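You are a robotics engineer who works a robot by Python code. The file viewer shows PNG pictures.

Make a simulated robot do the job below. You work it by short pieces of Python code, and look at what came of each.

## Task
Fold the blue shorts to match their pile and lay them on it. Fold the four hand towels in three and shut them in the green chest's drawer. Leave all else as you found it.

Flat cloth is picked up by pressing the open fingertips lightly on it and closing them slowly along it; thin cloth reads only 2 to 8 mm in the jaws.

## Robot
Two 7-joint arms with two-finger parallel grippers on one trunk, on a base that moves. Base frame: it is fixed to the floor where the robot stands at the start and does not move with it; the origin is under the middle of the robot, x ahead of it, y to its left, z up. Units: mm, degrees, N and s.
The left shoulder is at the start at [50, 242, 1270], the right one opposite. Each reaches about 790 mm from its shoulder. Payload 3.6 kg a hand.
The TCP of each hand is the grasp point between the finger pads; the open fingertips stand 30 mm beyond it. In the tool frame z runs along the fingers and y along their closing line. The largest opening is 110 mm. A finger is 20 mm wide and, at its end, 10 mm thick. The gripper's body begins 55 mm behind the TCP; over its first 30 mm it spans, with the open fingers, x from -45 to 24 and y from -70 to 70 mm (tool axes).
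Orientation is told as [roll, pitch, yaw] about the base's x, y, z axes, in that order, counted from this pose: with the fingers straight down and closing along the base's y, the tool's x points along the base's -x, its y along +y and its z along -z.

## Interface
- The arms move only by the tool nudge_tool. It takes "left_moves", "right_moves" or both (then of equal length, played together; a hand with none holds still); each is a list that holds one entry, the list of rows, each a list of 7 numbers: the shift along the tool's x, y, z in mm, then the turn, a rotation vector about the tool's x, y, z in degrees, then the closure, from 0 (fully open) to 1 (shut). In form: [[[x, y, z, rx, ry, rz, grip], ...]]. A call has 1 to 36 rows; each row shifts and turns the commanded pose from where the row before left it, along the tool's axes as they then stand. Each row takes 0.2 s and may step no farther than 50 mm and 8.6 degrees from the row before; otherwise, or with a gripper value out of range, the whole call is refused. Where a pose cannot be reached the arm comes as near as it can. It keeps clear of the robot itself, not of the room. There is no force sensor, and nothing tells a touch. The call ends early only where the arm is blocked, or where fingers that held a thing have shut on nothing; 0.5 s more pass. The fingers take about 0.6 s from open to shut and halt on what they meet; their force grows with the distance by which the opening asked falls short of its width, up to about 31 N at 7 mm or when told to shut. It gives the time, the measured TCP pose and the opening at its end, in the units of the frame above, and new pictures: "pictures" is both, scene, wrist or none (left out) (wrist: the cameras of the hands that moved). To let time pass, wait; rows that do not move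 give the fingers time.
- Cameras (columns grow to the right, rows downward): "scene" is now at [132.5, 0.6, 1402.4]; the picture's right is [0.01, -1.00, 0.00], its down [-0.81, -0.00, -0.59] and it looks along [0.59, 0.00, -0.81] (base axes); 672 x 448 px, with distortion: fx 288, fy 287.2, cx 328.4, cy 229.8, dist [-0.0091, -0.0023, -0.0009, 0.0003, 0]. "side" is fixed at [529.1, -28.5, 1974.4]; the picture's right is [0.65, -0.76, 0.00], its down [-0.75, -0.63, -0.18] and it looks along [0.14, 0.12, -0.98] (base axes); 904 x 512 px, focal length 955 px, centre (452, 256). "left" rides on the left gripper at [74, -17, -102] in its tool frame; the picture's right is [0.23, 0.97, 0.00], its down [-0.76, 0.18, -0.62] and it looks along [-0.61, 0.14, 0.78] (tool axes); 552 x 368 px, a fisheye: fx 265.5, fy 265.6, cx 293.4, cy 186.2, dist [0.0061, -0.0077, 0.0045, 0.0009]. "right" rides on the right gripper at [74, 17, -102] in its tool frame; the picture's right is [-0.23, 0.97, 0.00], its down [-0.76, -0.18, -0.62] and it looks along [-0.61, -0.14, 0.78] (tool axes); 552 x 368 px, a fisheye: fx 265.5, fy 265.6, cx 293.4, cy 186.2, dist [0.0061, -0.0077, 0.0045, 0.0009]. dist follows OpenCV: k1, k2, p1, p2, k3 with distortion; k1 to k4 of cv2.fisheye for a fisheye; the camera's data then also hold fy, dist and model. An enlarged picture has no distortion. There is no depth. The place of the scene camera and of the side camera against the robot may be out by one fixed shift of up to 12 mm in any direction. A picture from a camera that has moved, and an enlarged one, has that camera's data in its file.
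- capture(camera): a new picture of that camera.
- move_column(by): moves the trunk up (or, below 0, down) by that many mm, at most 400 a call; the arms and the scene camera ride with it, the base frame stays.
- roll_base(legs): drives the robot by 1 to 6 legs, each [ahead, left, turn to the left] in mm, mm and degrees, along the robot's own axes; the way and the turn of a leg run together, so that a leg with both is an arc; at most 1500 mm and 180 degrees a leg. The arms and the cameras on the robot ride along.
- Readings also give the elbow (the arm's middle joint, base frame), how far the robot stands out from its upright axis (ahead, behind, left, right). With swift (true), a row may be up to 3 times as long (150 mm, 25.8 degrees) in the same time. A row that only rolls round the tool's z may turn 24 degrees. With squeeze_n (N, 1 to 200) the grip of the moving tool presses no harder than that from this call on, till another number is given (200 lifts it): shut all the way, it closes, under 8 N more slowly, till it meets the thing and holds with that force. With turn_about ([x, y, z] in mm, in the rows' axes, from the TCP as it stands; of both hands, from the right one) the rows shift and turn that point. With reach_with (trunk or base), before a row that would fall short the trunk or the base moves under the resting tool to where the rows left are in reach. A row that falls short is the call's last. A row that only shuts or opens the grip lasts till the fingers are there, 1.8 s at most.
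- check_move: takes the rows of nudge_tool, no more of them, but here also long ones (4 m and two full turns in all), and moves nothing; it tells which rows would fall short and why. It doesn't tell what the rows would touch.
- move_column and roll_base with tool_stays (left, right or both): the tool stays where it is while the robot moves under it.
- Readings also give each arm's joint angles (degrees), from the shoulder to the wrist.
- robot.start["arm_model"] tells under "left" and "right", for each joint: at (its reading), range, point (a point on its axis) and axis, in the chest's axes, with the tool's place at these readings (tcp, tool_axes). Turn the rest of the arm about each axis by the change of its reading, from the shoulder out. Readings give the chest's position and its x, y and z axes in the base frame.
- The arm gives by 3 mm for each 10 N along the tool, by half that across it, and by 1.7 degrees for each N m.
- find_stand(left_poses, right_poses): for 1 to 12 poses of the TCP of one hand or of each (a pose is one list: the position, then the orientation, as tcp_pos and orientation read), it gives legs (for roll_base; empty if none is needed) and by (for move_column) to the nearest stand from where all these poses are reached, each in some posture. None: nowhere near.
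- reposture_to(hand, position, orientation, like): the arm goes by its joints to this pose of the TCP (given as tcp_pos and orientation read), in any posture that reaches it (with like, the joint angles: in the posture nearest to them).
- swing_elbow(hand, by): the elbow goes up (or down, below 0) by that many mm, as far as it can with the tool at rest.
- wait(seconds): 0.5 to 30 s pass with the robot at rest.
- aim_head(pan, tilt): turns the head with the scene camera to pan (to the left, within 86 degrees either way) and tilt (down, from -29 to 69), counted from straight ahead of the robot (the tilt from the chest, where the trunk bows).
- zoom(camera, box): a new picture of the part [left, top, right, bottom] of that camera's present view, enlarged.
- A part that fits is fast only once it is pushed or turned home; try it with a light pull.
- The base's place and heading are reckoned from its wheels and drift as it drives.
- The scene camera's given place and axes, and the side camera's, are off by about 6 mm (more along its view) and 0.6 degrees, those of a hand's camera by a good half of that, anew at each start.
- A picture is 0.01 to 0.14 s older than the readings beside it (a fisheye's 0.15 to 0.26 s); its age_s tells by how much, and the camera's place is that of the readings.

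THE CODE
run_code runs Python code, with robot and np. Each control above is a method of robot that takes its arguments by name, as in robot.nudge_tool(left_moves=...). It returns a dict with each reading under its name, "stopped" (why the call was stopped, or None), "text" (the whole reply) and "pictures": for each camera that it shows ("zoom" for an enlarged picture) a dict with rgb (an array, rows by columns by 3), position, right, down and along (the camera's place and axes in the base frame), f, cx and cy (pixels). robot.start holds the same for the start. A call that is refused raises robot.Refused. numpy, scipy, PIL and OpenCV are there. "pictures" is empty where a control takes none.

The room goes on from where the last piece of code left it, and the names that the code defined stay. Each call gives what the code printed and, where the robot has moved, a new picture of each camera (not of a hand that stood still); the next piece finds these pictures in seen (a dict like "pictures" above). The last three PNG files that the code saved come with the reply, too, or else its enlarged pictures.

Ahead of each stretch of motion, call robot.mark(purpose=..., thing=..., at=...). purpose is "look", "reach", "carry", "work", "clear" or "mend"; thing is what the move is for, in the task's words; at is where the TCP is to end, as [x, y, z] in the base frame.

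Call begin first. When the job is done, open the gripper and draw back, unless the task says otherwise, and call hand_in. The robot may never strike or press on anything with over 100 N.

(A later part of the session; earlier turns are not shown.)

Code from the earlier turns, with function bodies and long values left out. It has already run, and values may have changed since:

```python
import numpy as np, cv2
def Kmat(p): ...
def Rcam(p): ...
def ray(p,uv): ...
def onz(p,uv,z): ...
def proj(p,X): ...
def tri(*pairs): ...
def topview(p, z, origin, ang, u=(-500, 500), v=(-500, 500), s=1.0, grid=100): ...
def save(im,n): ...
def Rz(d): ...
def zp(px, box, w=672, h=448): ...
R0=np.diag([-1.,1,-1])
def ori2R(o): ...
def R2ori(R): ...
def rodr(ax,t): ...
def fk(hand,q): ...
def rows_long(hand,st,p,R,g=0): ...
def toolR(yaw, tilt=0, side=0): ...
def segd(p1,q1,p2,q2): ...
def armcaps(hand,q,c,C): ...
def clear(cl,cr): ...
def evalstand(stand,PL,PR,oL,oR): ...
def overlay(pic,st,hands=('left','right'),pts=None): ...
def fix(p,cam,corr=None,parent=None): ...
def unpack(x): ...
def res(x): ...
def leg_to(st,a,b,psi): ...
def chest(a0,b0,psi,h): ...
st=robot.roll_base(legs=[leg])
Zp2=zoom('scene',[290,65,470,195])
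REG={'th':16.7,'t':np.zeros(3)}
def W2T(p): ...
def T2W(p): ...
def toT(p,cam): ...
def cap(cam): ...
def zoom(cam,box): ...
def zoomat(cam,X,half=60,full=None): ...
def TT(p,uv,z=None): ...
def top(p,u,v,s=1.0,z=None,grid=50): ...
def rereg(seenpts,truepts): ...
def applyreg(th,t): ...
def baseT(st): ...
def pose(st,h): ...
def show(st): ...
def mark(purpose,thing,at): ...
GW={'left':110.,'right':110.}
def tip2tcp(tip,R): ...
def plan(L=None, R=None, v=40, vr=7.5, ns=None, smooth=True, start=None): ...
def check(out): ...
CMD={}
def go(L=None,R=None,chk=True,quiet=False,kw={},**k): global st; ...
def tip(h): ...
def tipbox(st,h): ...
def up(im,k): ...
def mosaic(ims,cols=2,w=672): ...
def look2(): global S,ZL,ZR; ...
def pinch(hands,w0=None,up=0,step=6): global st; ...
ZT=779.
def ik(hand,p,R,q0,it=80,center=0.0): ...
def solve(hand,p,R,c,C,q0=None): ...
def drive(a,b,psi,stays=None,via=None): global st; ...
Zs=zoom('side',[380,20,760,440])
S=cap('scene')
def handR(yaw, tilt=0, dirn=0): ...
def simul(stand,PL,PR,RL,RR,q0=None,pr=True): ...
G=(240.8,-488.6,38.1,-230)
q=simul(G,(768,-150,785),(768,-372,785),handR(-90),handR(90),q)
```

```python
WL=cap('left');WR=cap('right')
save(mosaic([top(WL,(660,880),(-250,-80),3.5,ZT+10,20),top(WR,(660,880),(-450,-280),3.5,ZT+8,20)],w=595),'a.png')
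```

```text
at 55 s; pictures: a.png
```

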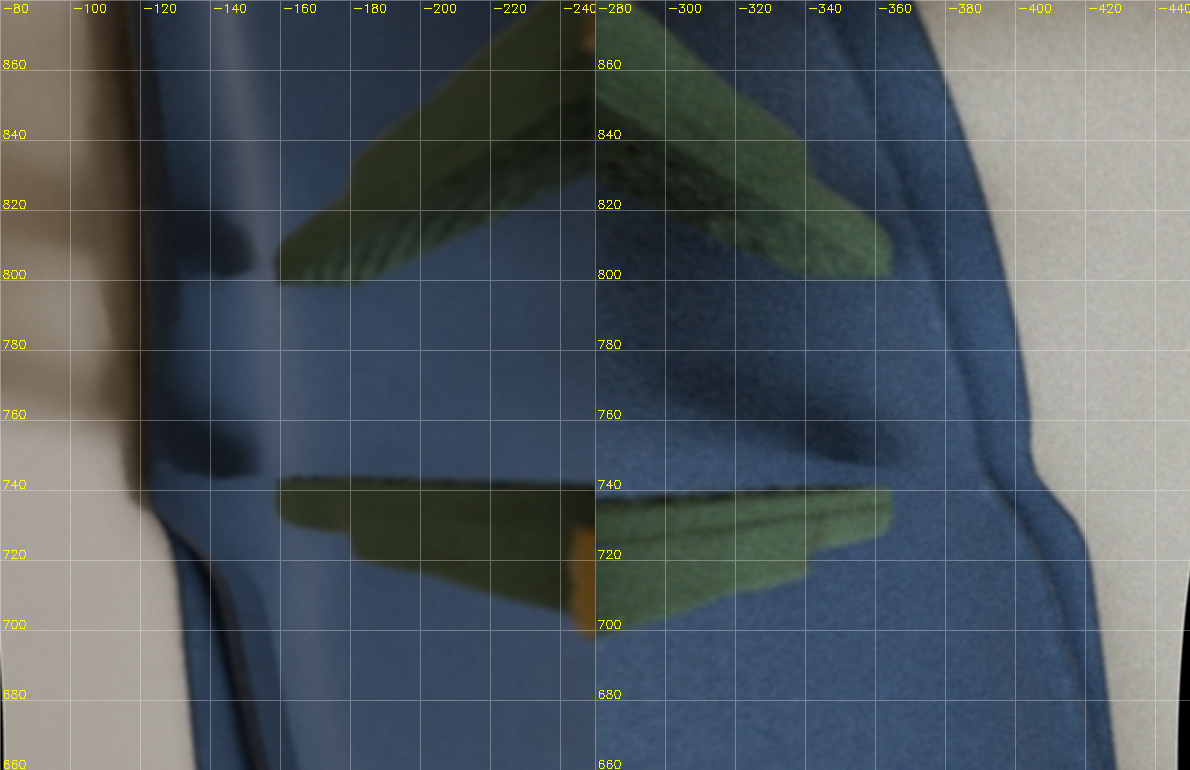

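```python
PRESS={}
def start_poses():
    o={}
    for h in ('left','right'):
        p,R=pose(st,h); o[h]=(p+PRESS.get(h,np.zeros(3)),R)
    return o
def go(L=None,R=None,chk=True,quiet=False,kw={},**k):
    global st
    out,tr=plan(L,R,start=start_poses(),**k); N=len(next(iter(out.values())))
    if chk:
        c=check(out)
        if 'every row is in reach' not in c: print('NOT MOVED:',c); raise RuntimeError('unreachable')
    for i in range(0,N,36):
        st=robot.nudge_tool(**{h+'_moves':[rows[i:i+36]] for h,rows in out.items()},**kw)
        if st['stopped']: break
    for h in out:
        GW[h]=float(tr[h][2][-1]);CMD[h]=(tr[h][0][-1],tr[h][1][-1])
        e=CMD[h][0]-pose(st,h)[0]; PRESS[h]=e if (np.linalg.norm(e)>1.8 and not st['stopped']) else np.zeros(3)
    if not quiet or st['stopped']:
        print(N,'rows; err',{h:(pose(st,h)[0]-CMD[h][0]) for h in out},'tips',{h:tip(h) for h in out});show(st)
    if st['stopped']: raise RuntimeError(st['stopped'])
def pinch(hands,w0=None,up=0,step=6):
    global st
    mv={};s0=start_poses()
    w0=w0 or max(GW[h] for h in hands); ws=list(np.linspace(w0,12,max(2,int(round((w0-12)/step))+1))[1:])+[0,0]
    for h in hands:
        p,R=pose(st,h);d=R.T@[0,0,up]
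        mv[h+'_moves']=[[[float(x) for x in (*(d if i==0 else (0,0,0)),0,0,0,1-min(w,GW[h])/110)] for i,w in enumerate(ws)]];GW[h]=0.
    st=robot.nudge_tool(**mv)
    for h in hands: PRESS[h]=s0[h][0]+[0,0,up]-pose(st,h)[0]
    print('press',{h:PRESS[h] for h in hands},'w',{h:st[h+'_grip_width'] for h in hands},st['stopped'])
mark('reach','blue shorts',(769,-146,815))
go(L=[((769,-147,797),handR(-90),44),((769,-147,781),None)],R=[((769,-366,797),handR(90),44),((769,-366,781),None)],v=[15,8])
pinch(['left','right'])
look2()
```

```text
4 rows; err {'left': array([-0.1, -0.6,  2.7]), 'right': array([-0.6,  0.1,  2.6])} tips {'left': array([ 768.9, -147.3,  783.7]), 'right': array([ 768.4, -365.8,  783.6])}
t 56.4 stopped None base [ 240.9 -488.6   38.1] chest z 1043.5
  left [ 768.9 -147.6  813.7] ori [  0.1   0.5 -89.6] w 43.1 elb [ 482. -117.  991.] q [  97  -13  -71   39  105 -116  -39]
  right [ 768.4 -365.9  813.6] ori [ 0.  -0.2 89.8] w 43.4 elb [ 795. -653. 1034.] q [ 108   53  -96  116  118 -101   43]
press {'left': array([ 0.3,  1.4, -3.7]), 'right': array([ 1. , -0.2, -2.6])} w {'left': 8.1, 'right': 4.0} None
at 59 s; pictures: scene, right, left, side, a.png
```

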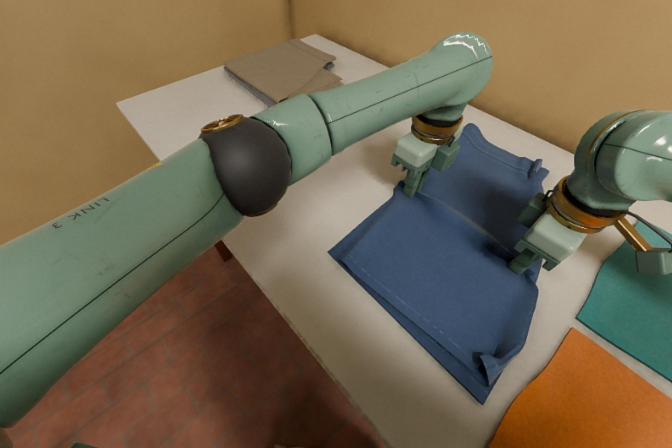

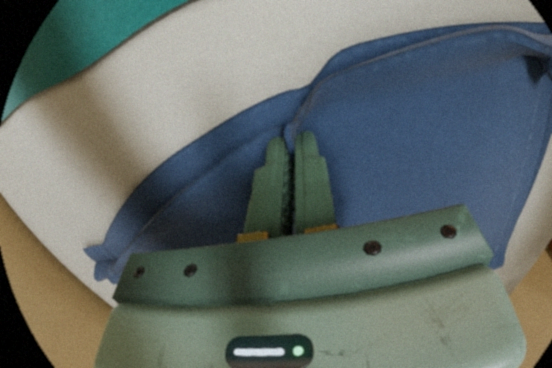

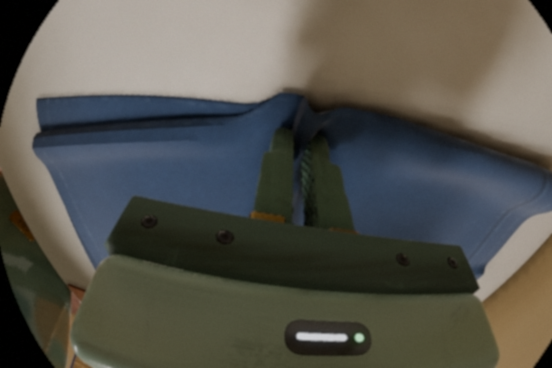

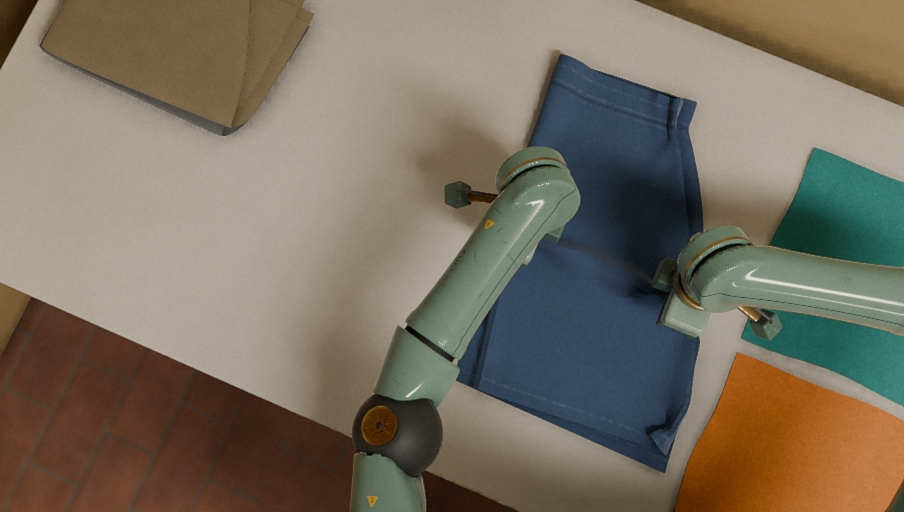

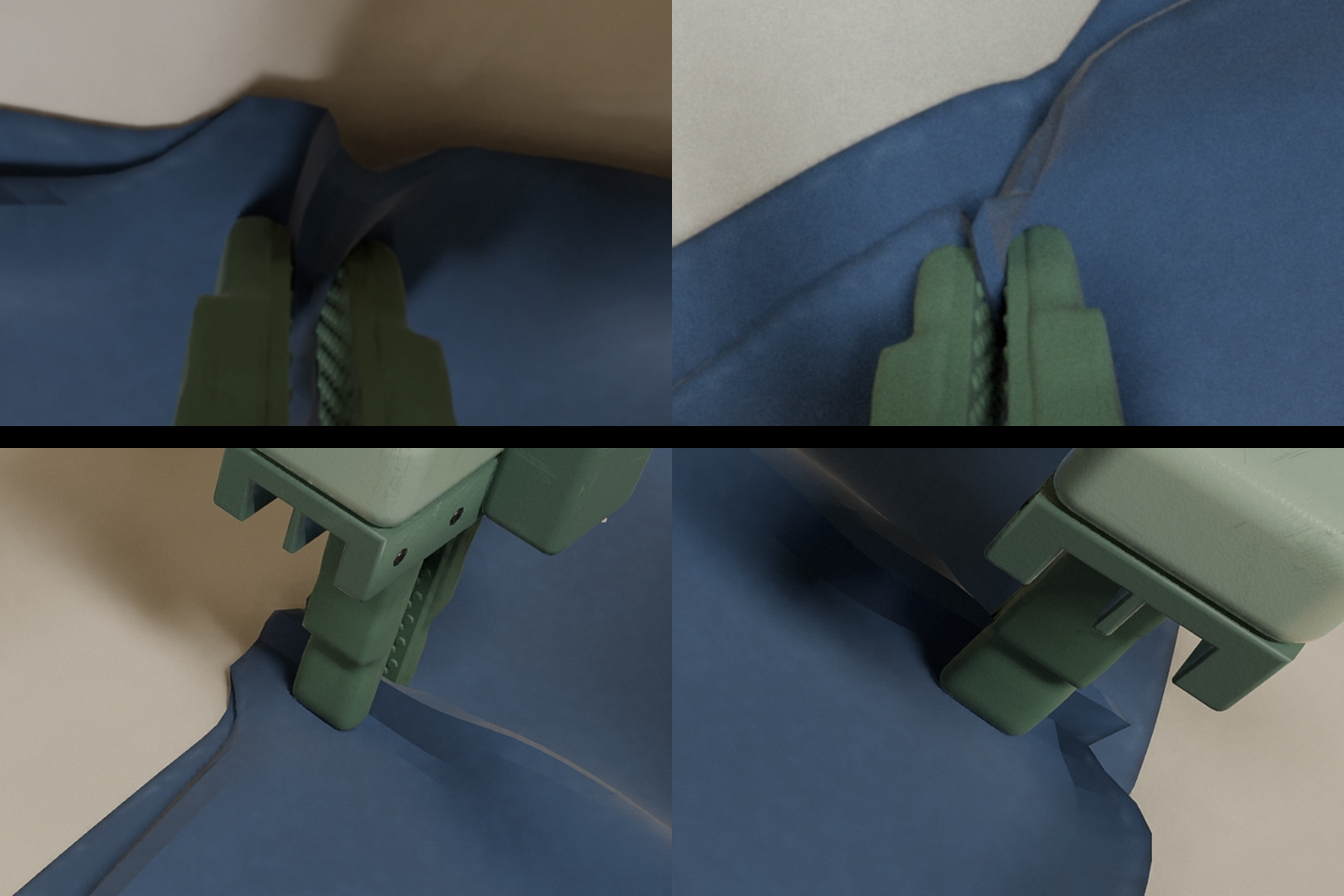

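```python
mark('mend','blue shorts',(769,-394,812))
Rr_=handR(97,12,97)
go(R=[((769,-367,792),None,40),((769,-388,797),Rr_,46),((769,-389,780),None,46)],v=[6,10,8],ns=[3,0,0])
look2()
```

```text
9 rows; err {'right': array([-1.5,  0.2,  3.8])} tips {'right': array([ 767.3, -388.9,  783.7])}
t 61.4 stopped None base [ 240.9 -488.6   38.1] chest z 1043.6
  left [ 768.7 -148.5  814.7] ori [  0.4   0.4 -89.9] w 8.1 elb [ 481. -115.  991.] q [  97  -13  -71   40  105 -116  -39]
  right [ 768.2 -395.   813.1] ori [  0.5 -11.8  96.8] w 45.6 elb [ 775. -722. 1019.] q [101  66 -90 123 111 -89  25]
at 61 s; pictures: scene, right, side, a.png
```

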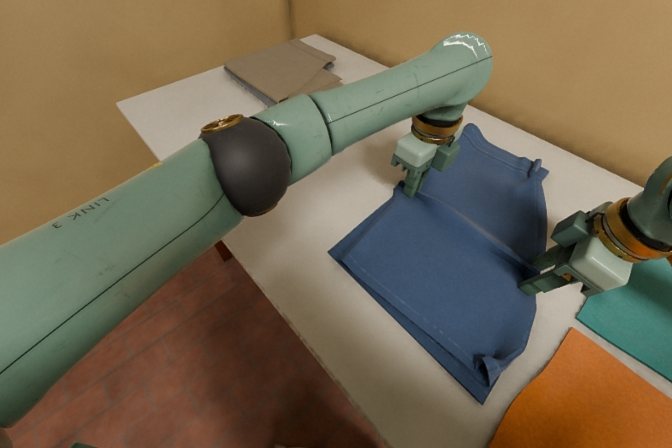

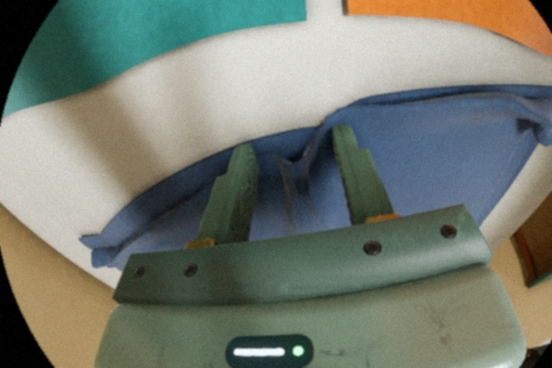

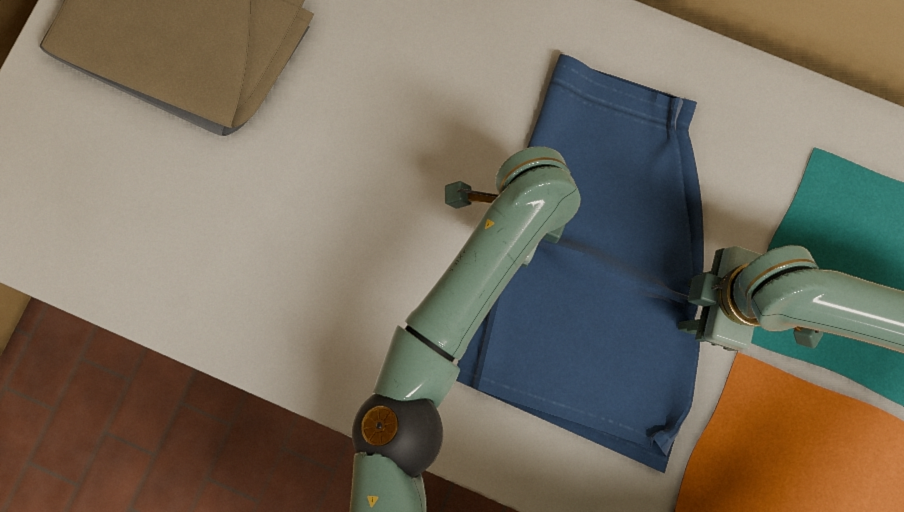

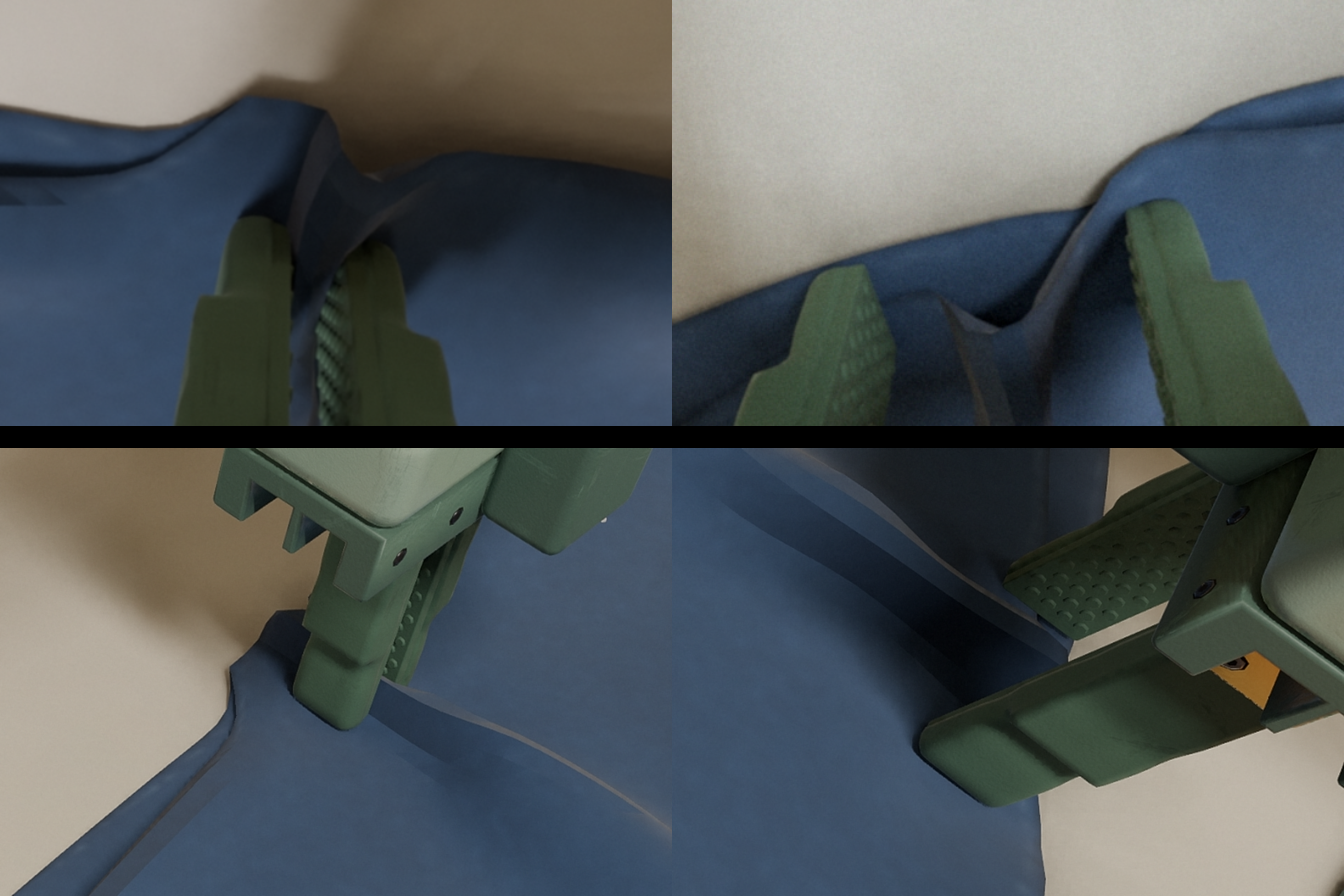

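```python
pinch(['right'])
look2()
```

```text
press {'right': array([ 1.6,  0.1, -4.3])} w {'right': 6.2} None
at 69 s; pictures: scene, right, side, a.png
```

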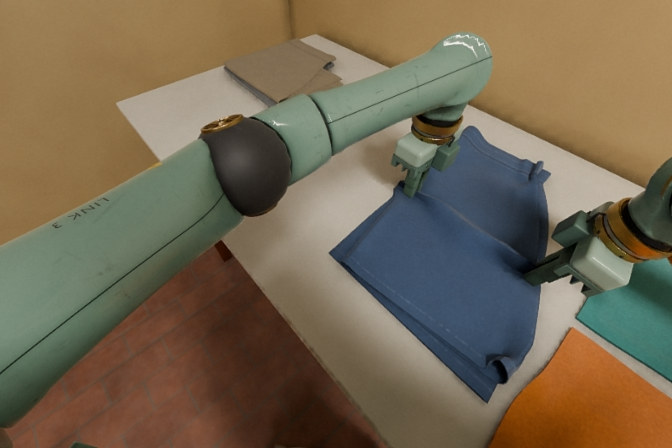

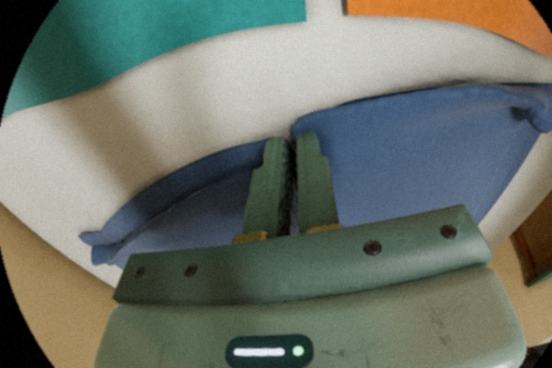

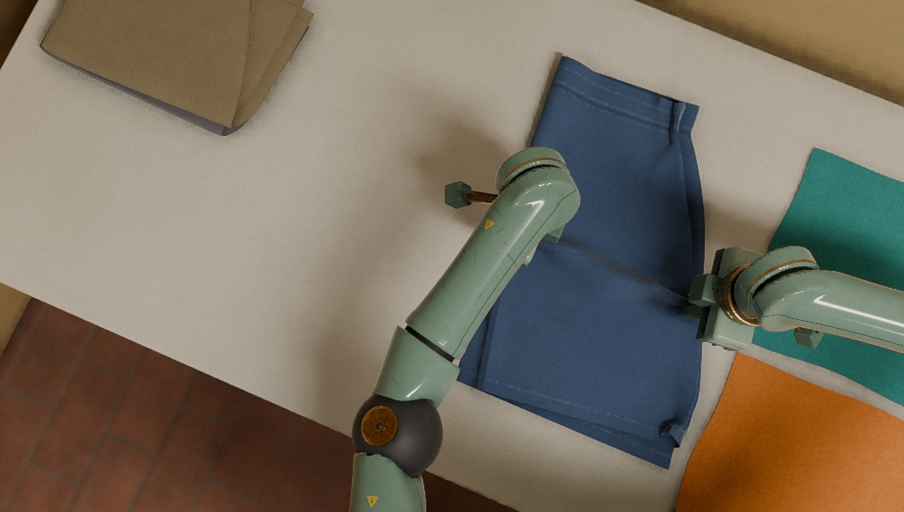

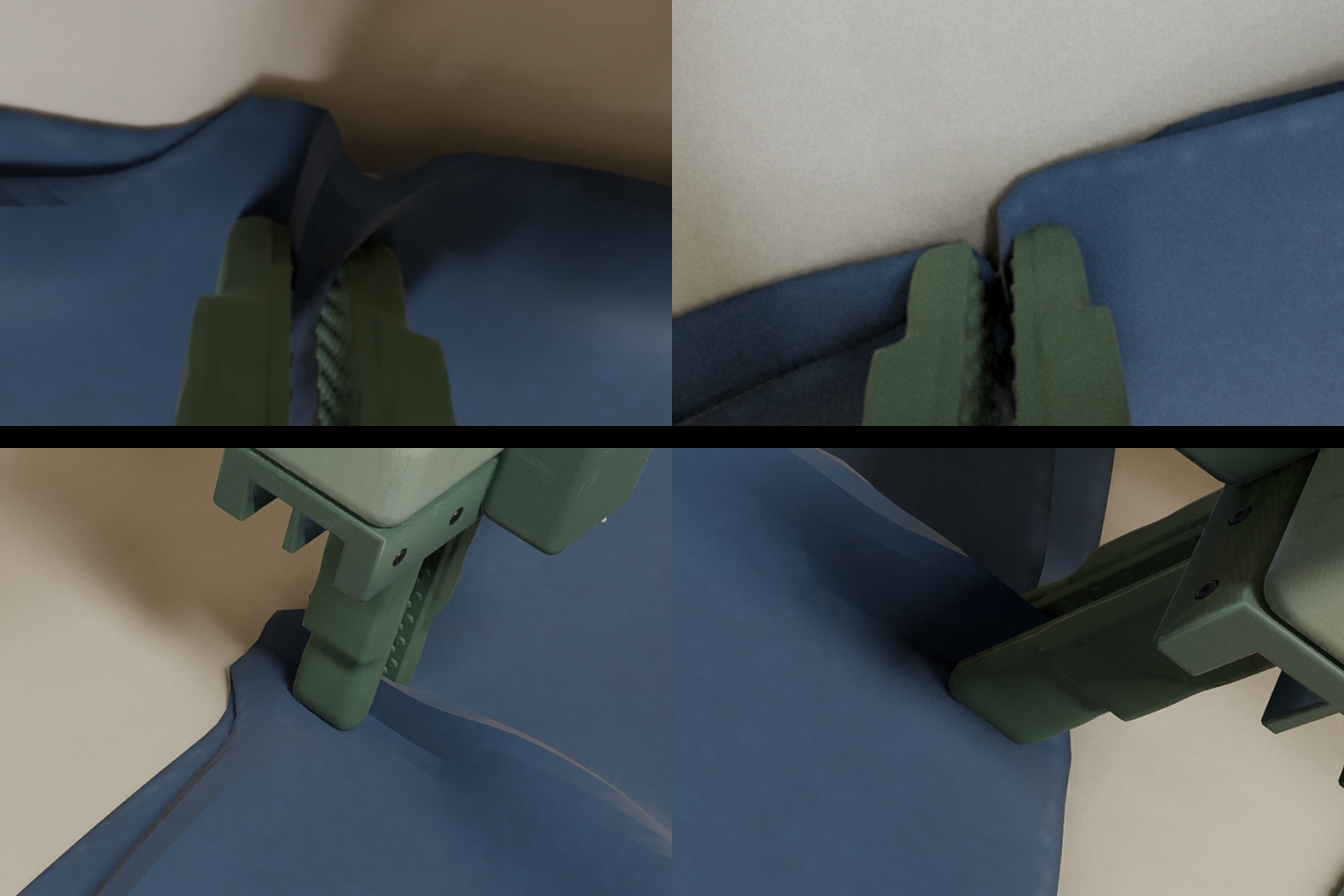

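```python
mark('carry','blue shorts',(765,-147,890))
go(L=[((765,-147,860),handR(-90,8))],R=[((765,-388,860),rodr([0,1,0],np.radians(-8))@handR(94,10,94))],v=16)
look2()
```

```text
5 rows; err {'left': array([0.9, 0.1, 0.7]), 'right': array([-0.5,  0.4,  0.4])} tips {'left': array([ 765.8, -147.1,  860.7]), 'right': array([ 764.5, -387.8,  860.3])}
t 70.1 stopped None base [ 240.8 -488.6   38.1] chest z 1041.9
  left [ 761.7 -146.9  890.4] ori [  7.9  -0.4 -89.9] w 7.8 elb [ 463.  -69. 1012.] q [ 101   -4  -68   59  111 -121  -28]
  right [ 760.7 -392.8  889.7] ori [-8.  -8.9 95.4] w 4.3 elb [ 780. -710. 1059.] q [ 116   64  -91  130  120 -103   42]
at 70 s; pictures: scene, right, left, side, a.png
```

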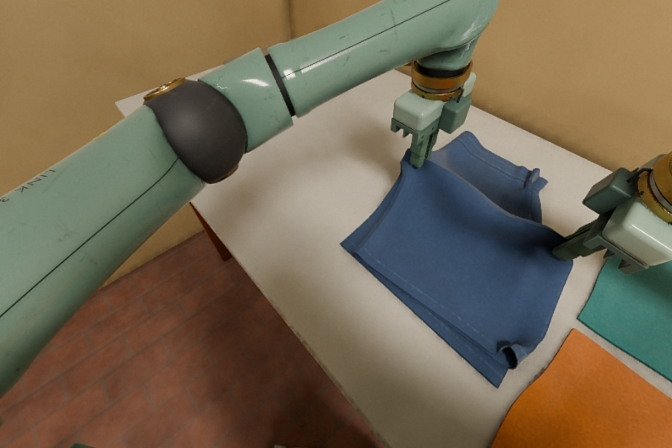

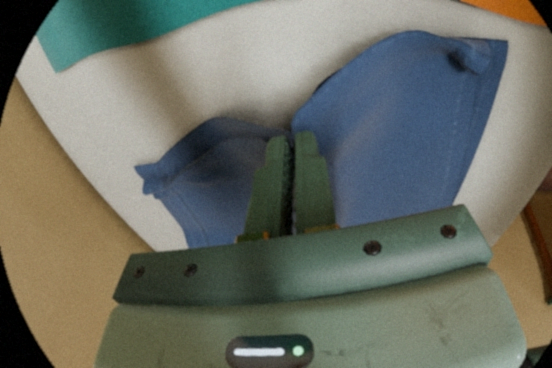

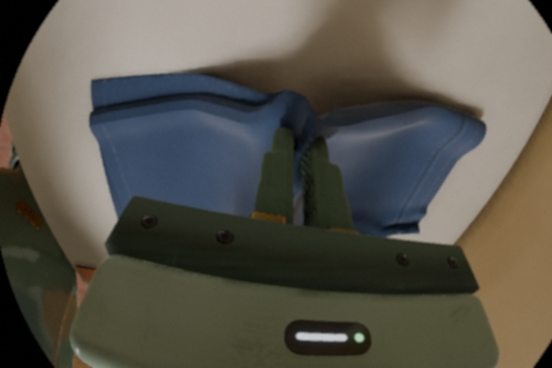

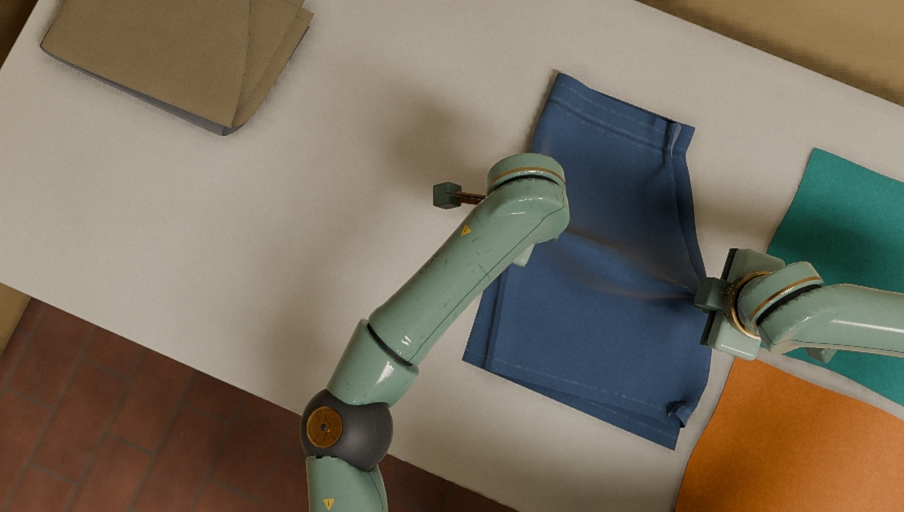

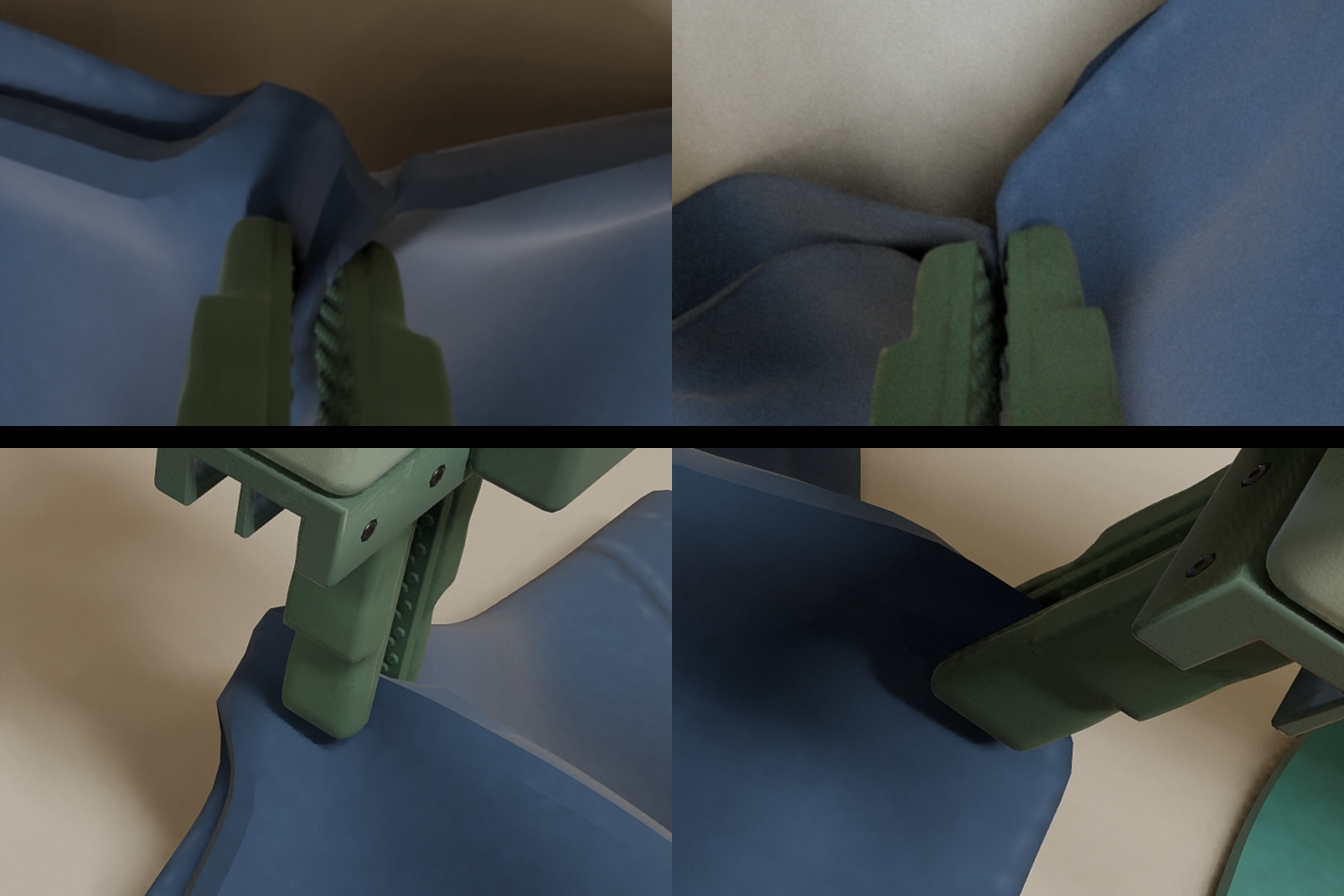

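```python
def reT(p,th,t):
    q=dict(p);R=Rz(-th);q['position']=R@q['position']+t
    for k in ('right','down','along'): q[k]=R@q[k]
    return q
ZpT=reT(Zp2,REG['th'],REG['t']-[6,2,0]);SD=cap('side')
for a,b in (((61,168),(43,46)),((370,376),(232.4,125.7)),((603,279),(313.8,13.5))): print(tri((ZpT,a),(SD,b)))
print(TT(ZpT,[(322,40),(524,143),(590,251)],812))
def RL_(tilt,rot=0): return Rz(rot)@handR(-90,tilt)
def RR_(tilt,rot=0): return Rz(rot)@rodr([0,1,0],np.radians(-tilt))@handR(93,8,93)
Pp=(228,40,22,-230)
def relpt(X,frm,to):
    d=Rz(to[2]-frm[2])@(np.array(X,float)-[frm[0],frm[1],0]); return d+[to[0],to[1],0]
B=baseT(st);dr=B[2]-Pp[2]
XL=relpt((930,495,1105),Pp,B);XR=relpt((930,254,1105),Pp,B);print(XL,XR)
mark('carry','blue shorts',XL)
go(L=[((755,-120,980),RL_(25,2)),((760,-20,1075),RL_(48,8)),(XL,RL_(65,dr))],R=[((763,-361,980),RR_(25,2)),((793,-259,1075),RR_(48,8)),(XR,RR_(65,dr))],v=30)
```

```text
(array([748.6, 511.6, 801.7]), [0.5, 0.5])
(array([746.8, 236.6, 805.6]), [0.6, 0.6])
(array([932.3, 207.4, 792.6]), [1.3, 1.3])
[[991.9 499.1 812. ]
 [989.5 313.3 812. ]
 [922.  216.7 812. ]]
[ 789.4  143.  1105. ] [ 856.1  -88.6 1105. ]
17 rows; err {'left': array([-0.4,  0.2, -0.5]), 'right': array([-0.7, -0.1,  0.4])} tips {'left': array([ 788.9,  143.4, 1104.5]), 'right': array([ 855.4,  -88.8, 1105.5])}
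t 75.0 stopped None base [ 240.8 -488.6   38.1] chest z 1042.4
  left [ 762.8  135.7 1117.2] ori [ 65.    0.2 -73.5] w 6.5 elb [ 368.   37. 1028.] q [102  21 -40  66  71 -77 -59]
  right [ 830.7 -100.2 1118.2] ori [-65.   -0.6 114.4] w 3.7 elb [ 742. -447. 1134.] q [ 125   12  -84   81   77 -110   24]
at 75 s; pictures: scene, right, left, side
```

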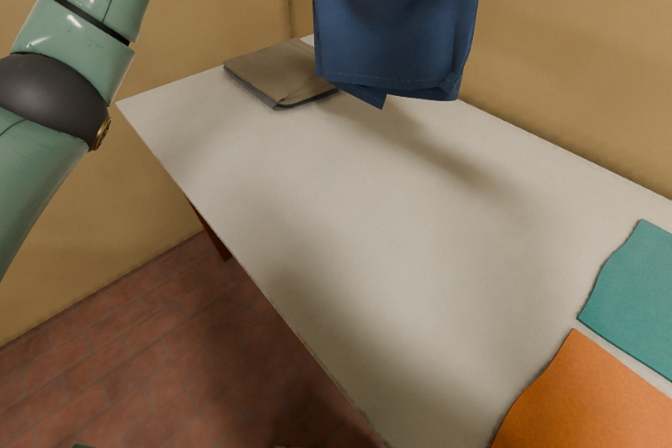

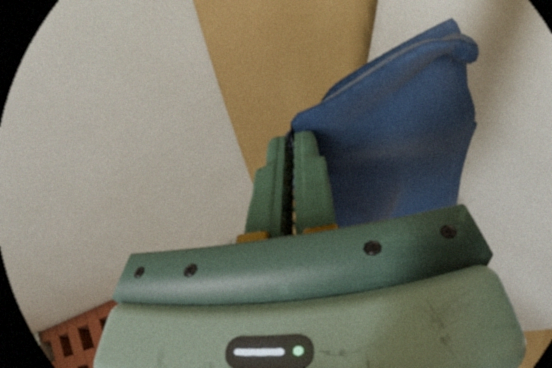

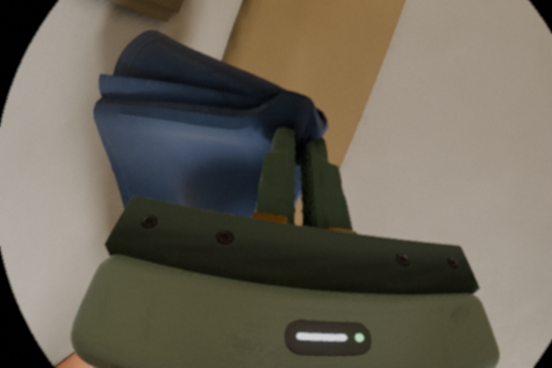

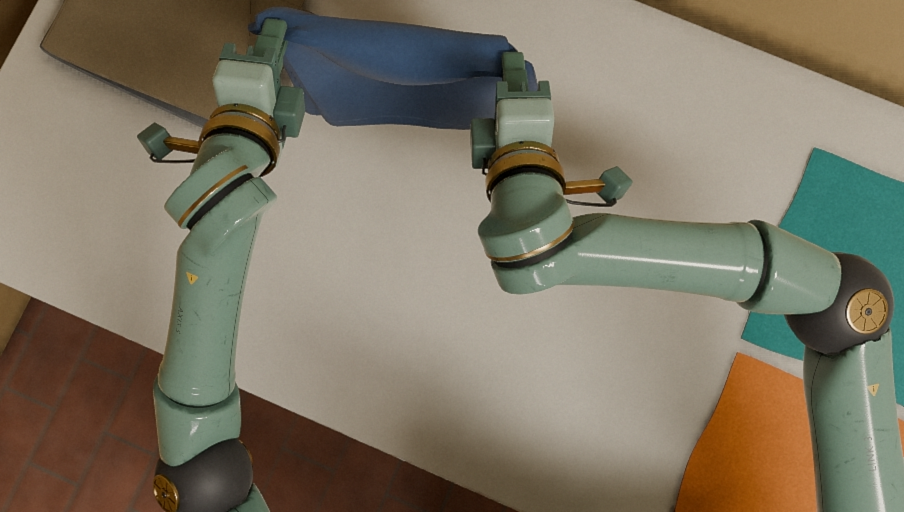

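```python
mark('carry','blue shorts',(903,495,1117))
drive(228,40,22)
S=cap('scene')
Zq=zoom('scene',[200,0,500,200]);save(Zq['rgb'],'a.png')
```

```text
t 80.5 stopped None base [224.   32.8  22.7] chest z 1042.2
  left [ 898.2  495.2 1117.5] ori [ 65.    0.1 -89. ] w 6.5 elb [ 491.  507. 1028.] q [102  21 -40  66  71 -77 -59]
  right [ 900.7  249.6 1118.3] ori [-65.   -0.6  99. ] w 3.7 elb [ 722.  -60. 1134.] q [ 125   12  -84   81   77 -110   24]
at 81 s; pictures: scene, right, left, side, a.png
```

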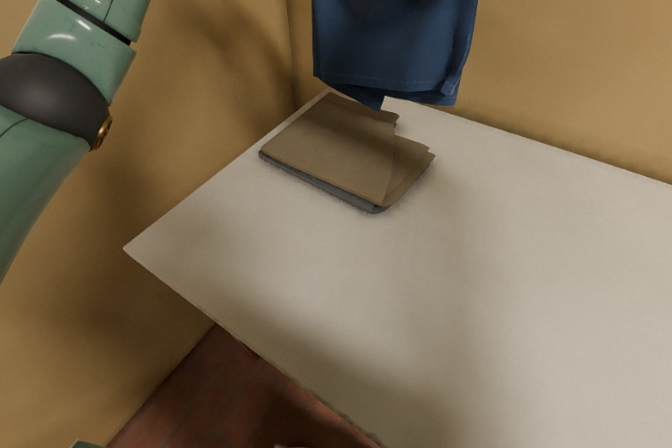

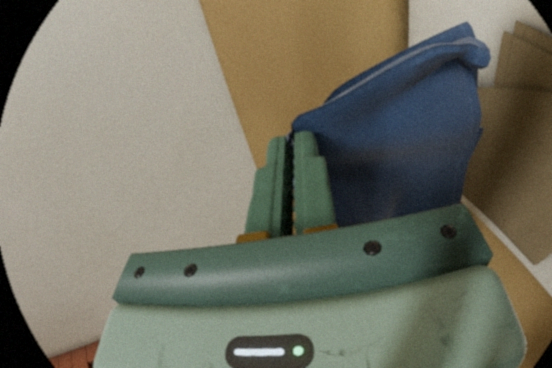

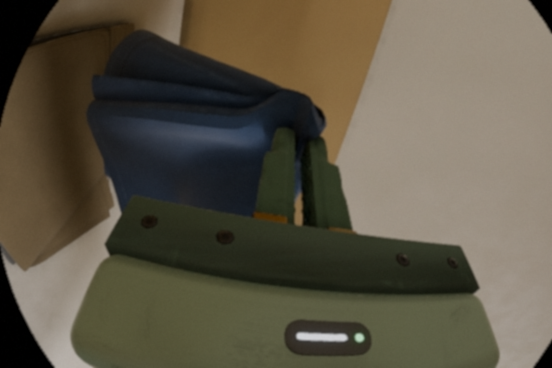

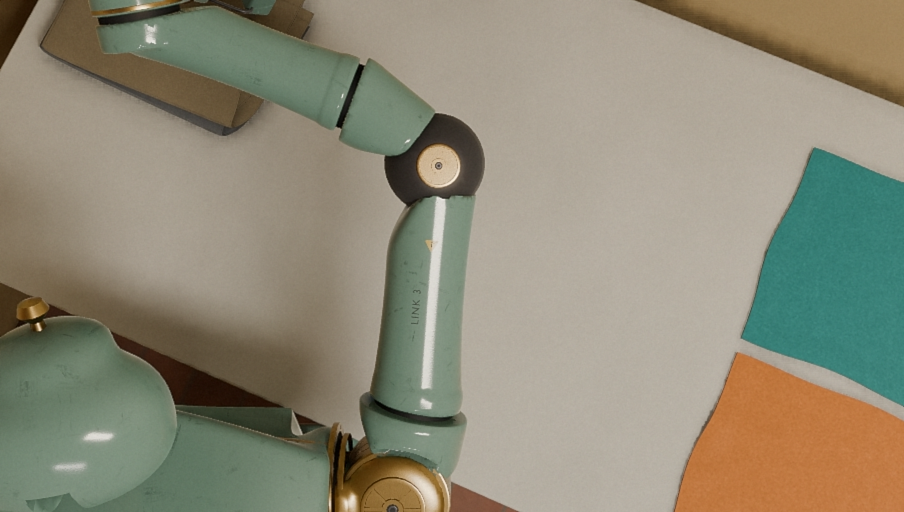

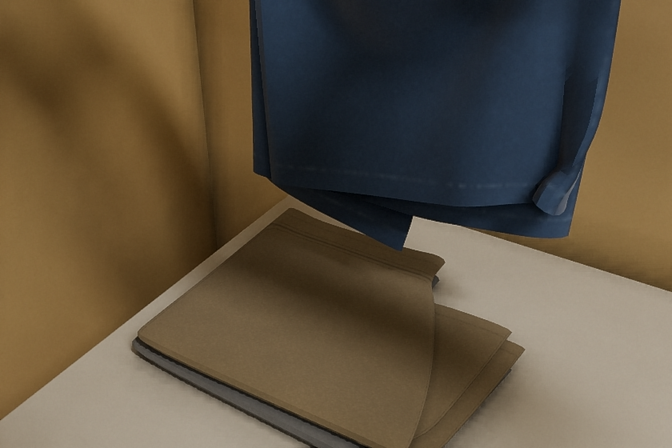

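```python
pts=[TT(S,[(123,248)],ZT)[0],TT(Zq,[(139,333)],802)[0],TT(Zq,[(523,349)],792.6)[0]]
print(np.array(pts))
print('edge',TT(S,[(200,307),(380,446),(470,120),(660,180)],ZT))
WL=cap('left');WR=cap('right')
print('lower hem R',tri((Zq,(569,237)),(WR,(466,21))))
print('lower hem L',tri((Zq,(254,171)),(WL,(94,74))))
print('upper hem L',tri((Zq,(270,178)),(WL,(88,105))))
print('waist R',tri((Zq,(403,248)),(WR,(482,130))))
save(mosaic([zoom('left',[40,0,360,240])['rgb'],zoom('right',[270,0,552,240])['rgb']],w=552),'a.png')
```

```text
[[452.8 562.  779. ]
 [753.  516.9 802. ]
 [937.5 214.2 792.6]]
edge [[ 452.7  378.3  779. ]
 [ 450.1   87.3  779. ]
 [1125.7  192.7  779. ]
 [1134.4 -190.1  779. ]]
lower hem R (array([953. , 211.2, 894.9]), [2.4, 2.4])
lower hem L (array([913.8, 495.4, 888.6]), [0.0, 0.0])
upper hem L (array([900.9, 468.5, 895. ]), [0.2, 0.2])
waist R (array([925.5, 341.4, 856.2]), [1.1, 1.1])
at 82 s; pictures: a.png
```

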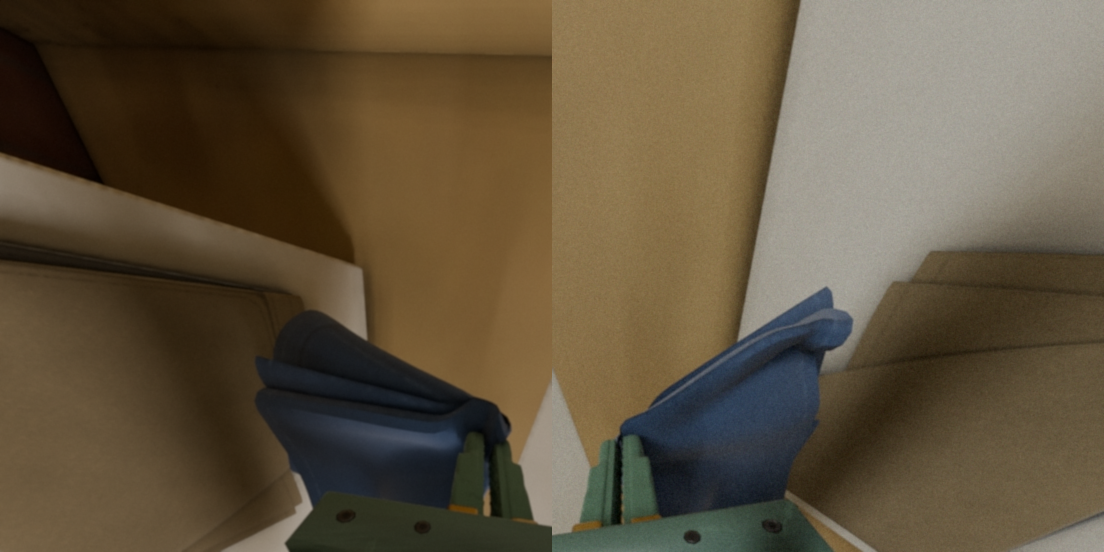

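```python
applyreg(0,np.array([-5,-5,0.]))
print(tip('left'),tip('right'))
bL,bR=488,244
wl=[((985,bL,1092),RL_(70)),((1008,bL,1062),RL_(72)),((972,bL,1032),RL_(68)),((905,bL,966),RL_(60))]
wr=[((985,bR,1092),RR_(70)),((1008,bR,1062),RR_(72)),((972,bR,1032),RR_(68)),((905,bR,966),RR_(60))]
mark('carry','blue shorts',(880,bL,980))
go(L=wl,R=wr,v=[25,14,16,20])
Zq=zoom('scene',[220,40,500,230]);save(Zq['rgb'],'a.png')
```

```text
[ 920.4  490.7 1104.8] [ 922.5  249.  1105.6]
14 rows; err {'left': array([-0.7, -0.2, -0.3]), 'right': array([-0.2,  0.4, -0.1])} tips {'left': array([904.4, 487.9, 965.8]), 'right': array([904.9, 244.4, 966. ])}
t 85.6 stopped None base [219.   27.8  22.7] chest z 1042.2
  left [878.3 487.8 980.7] ori [ 60.3   0.  -89.9] w 6.5 elb [454. 517. 947.] q [ 86  26 -42  78  66 -71 -58]
  right [879.2 240.2 980.9] ori [-60.3  -1.6  98.4] w 3.7 elb [ 735.  -75. 1066.] q [ 113   15  -90   92   71 -111   37]
at 86 s; pictures: scene, right, left, side, a.png
```

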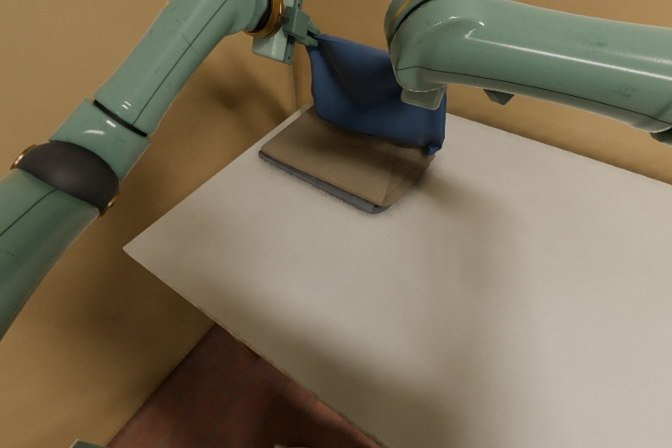

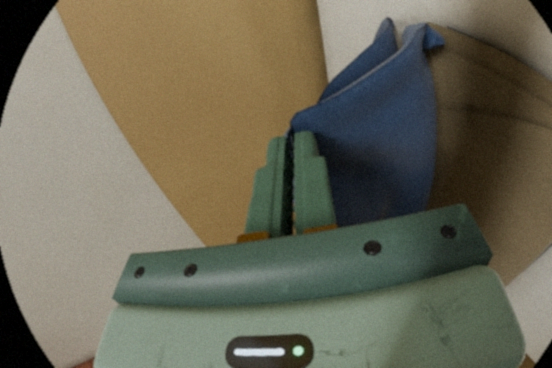

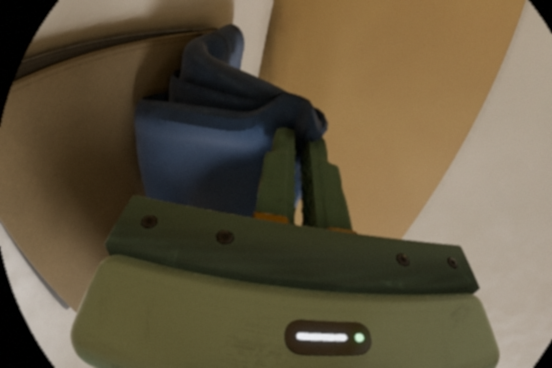

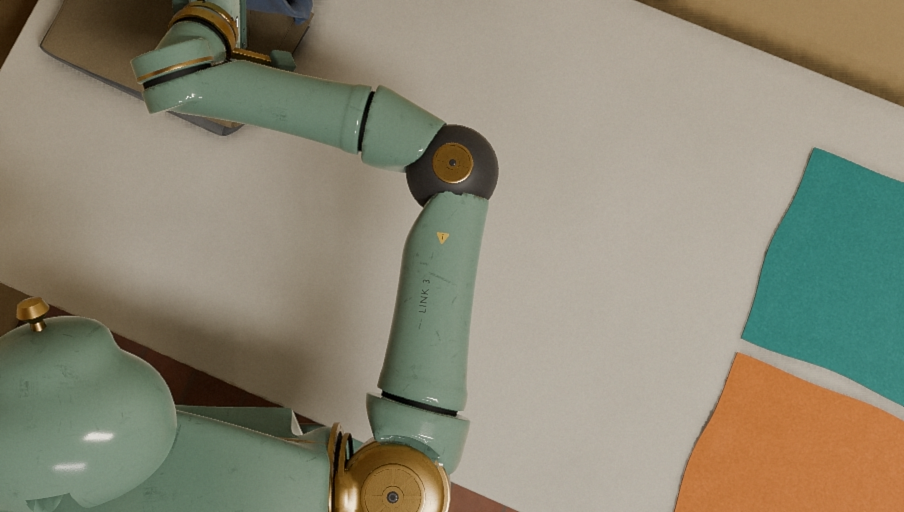

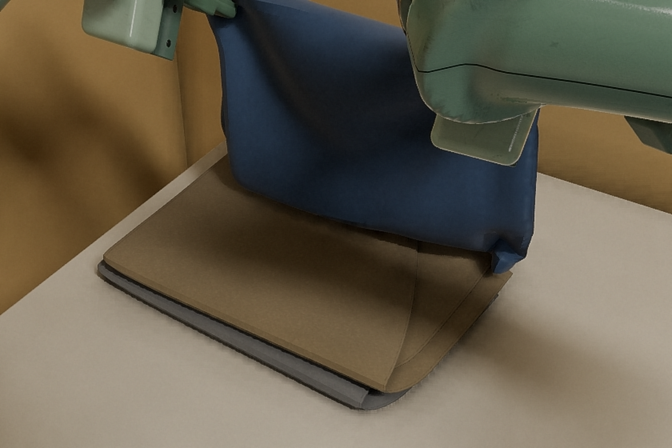

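```python
mark('carry','blue shorts',(740,bL,848))
go(L=[((830,bL,893),RL_(52)),((762,bL,828),RL_(45))],R=[((830,bR,893),RR_(52)),((762,bR,826),RR_(45))],v=[20,15])
Zq=zoom('scene',[220,60,500,250]);save(Zq['rgb'],'a.png')
```

```text
13 rows; err {'left': array([ 0.1, -0.4,  1.5]), 'right': array([-0.6, -0.4,  1.2])} tips {'left': array([762.2, 487.6, 829.5]), 'right': array([761.2, 243.5, 827. ])}
t 88.8 stopped None base [219.   27.8  22.7] chest z 1042.3
  left [740.9 487.6 850.7] ori [ 45.1  -0.1 -90. ] w 6.2 elb [341. 567. 900.] q [ 67  46 -44 106  72 -80 -45]
  right [740.5 239.5 848.4] ori [-44.5  -3.3  97.8] w 3.7 elb [ 728.  -49. 1014.] q [ 104   10  -96  107   85 -123   65]
at 89 s; pictures: scene, right, left, side, a.png
```

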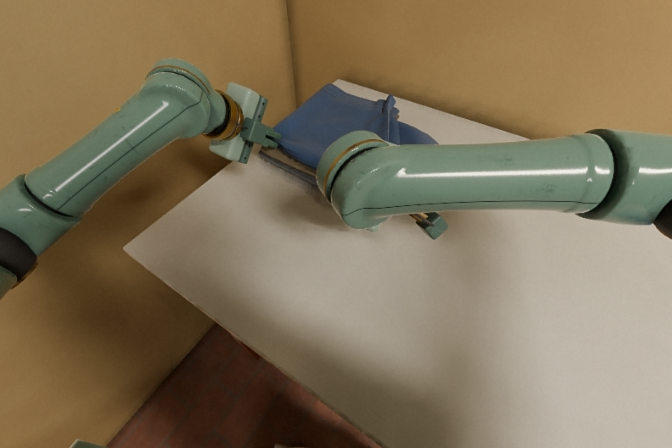

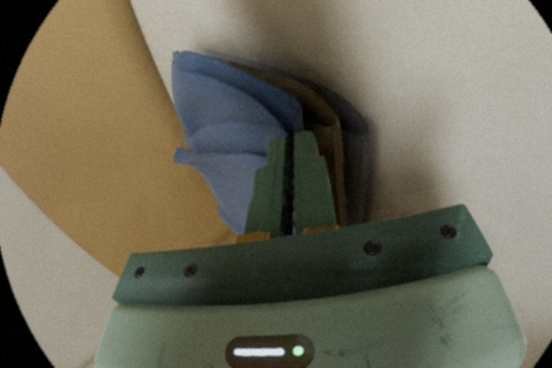

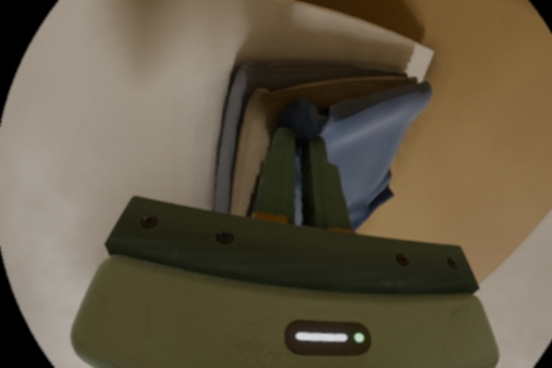

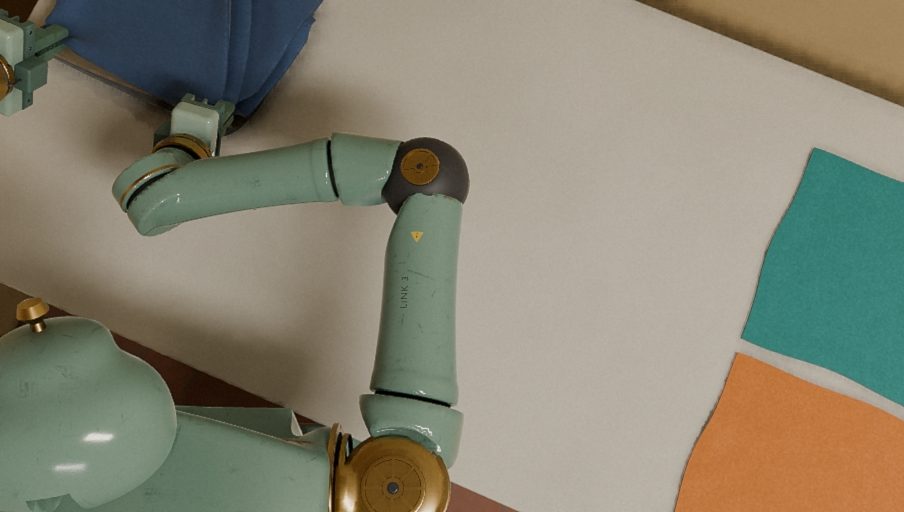

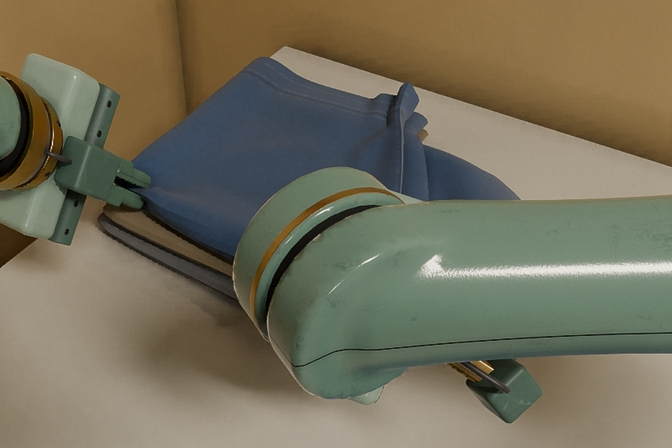

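```python
mark('clear','blue shorts',(640,330,900))
go(L=[((752,bL,824),RL_(45),0),((749,bL,827),RL_(45),24),((712,bL-4,850),RL_(42),30),((670,430,900),handR(-55,25),40)],
   R=[((751,bR,821),RR_(45),0),((748,bR,824),RR_(45),24),((710,bR-4,848),RR_(42),30),((640,20,895),handR(50,15),40)],v=[8,8,16,40],ns=[0,2,0,0])
Zq=zoom('scene',[230,60,470,230]);Zs=zoom('side',[0,0,380,200])
save(mosaic([Zq['rgb'],Zs['rgb']]),'a.png')
save(top(Zq,(680,1080),(130,600),2,ZT+40),'b.png')
```

```text
NOT MOVED: right hand would fall short: row 15 (row 15: joint 4 at its end (1 is at the shoulder); short by 12.0 mm and 2.0 degrees; the last pose is in reach with the trunk moved by 50.0 mm; with reach_with the robot looks for a place from which the rows are in reach)
Traceback (most recent call last):
  File "code47", line 3, in <module>
    go(L=[((752,bL,824),RL_(45),0),((749,bL,827),RL_(45),24),((712,bL-4,850),RL_(42),30),((670,430,900),handR(-55,25),40)],
    ~~^^^^^^^^^^^^^^^^^^^^^^^^^^^^^^^^^^^^^^^^^^^^^^^^^^^^^^^^^^^^^^^^^^^^^^^^^^^^^^^^^^^^^^^^^^^^^^^^^^^^^^^^^^^^^^^^^^^^^
  File "code38", line 13, in go
    if 'every row is in reach' not in c: print('NOT MOVED:',c); raise RuntimeError('unreachable')
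                                                                ^^^^^^^^^^^^^^^^^^^^^^^^^^^^^^^^^
RuntimeError: unreachable
at 89 s; pictures: scene, side
```

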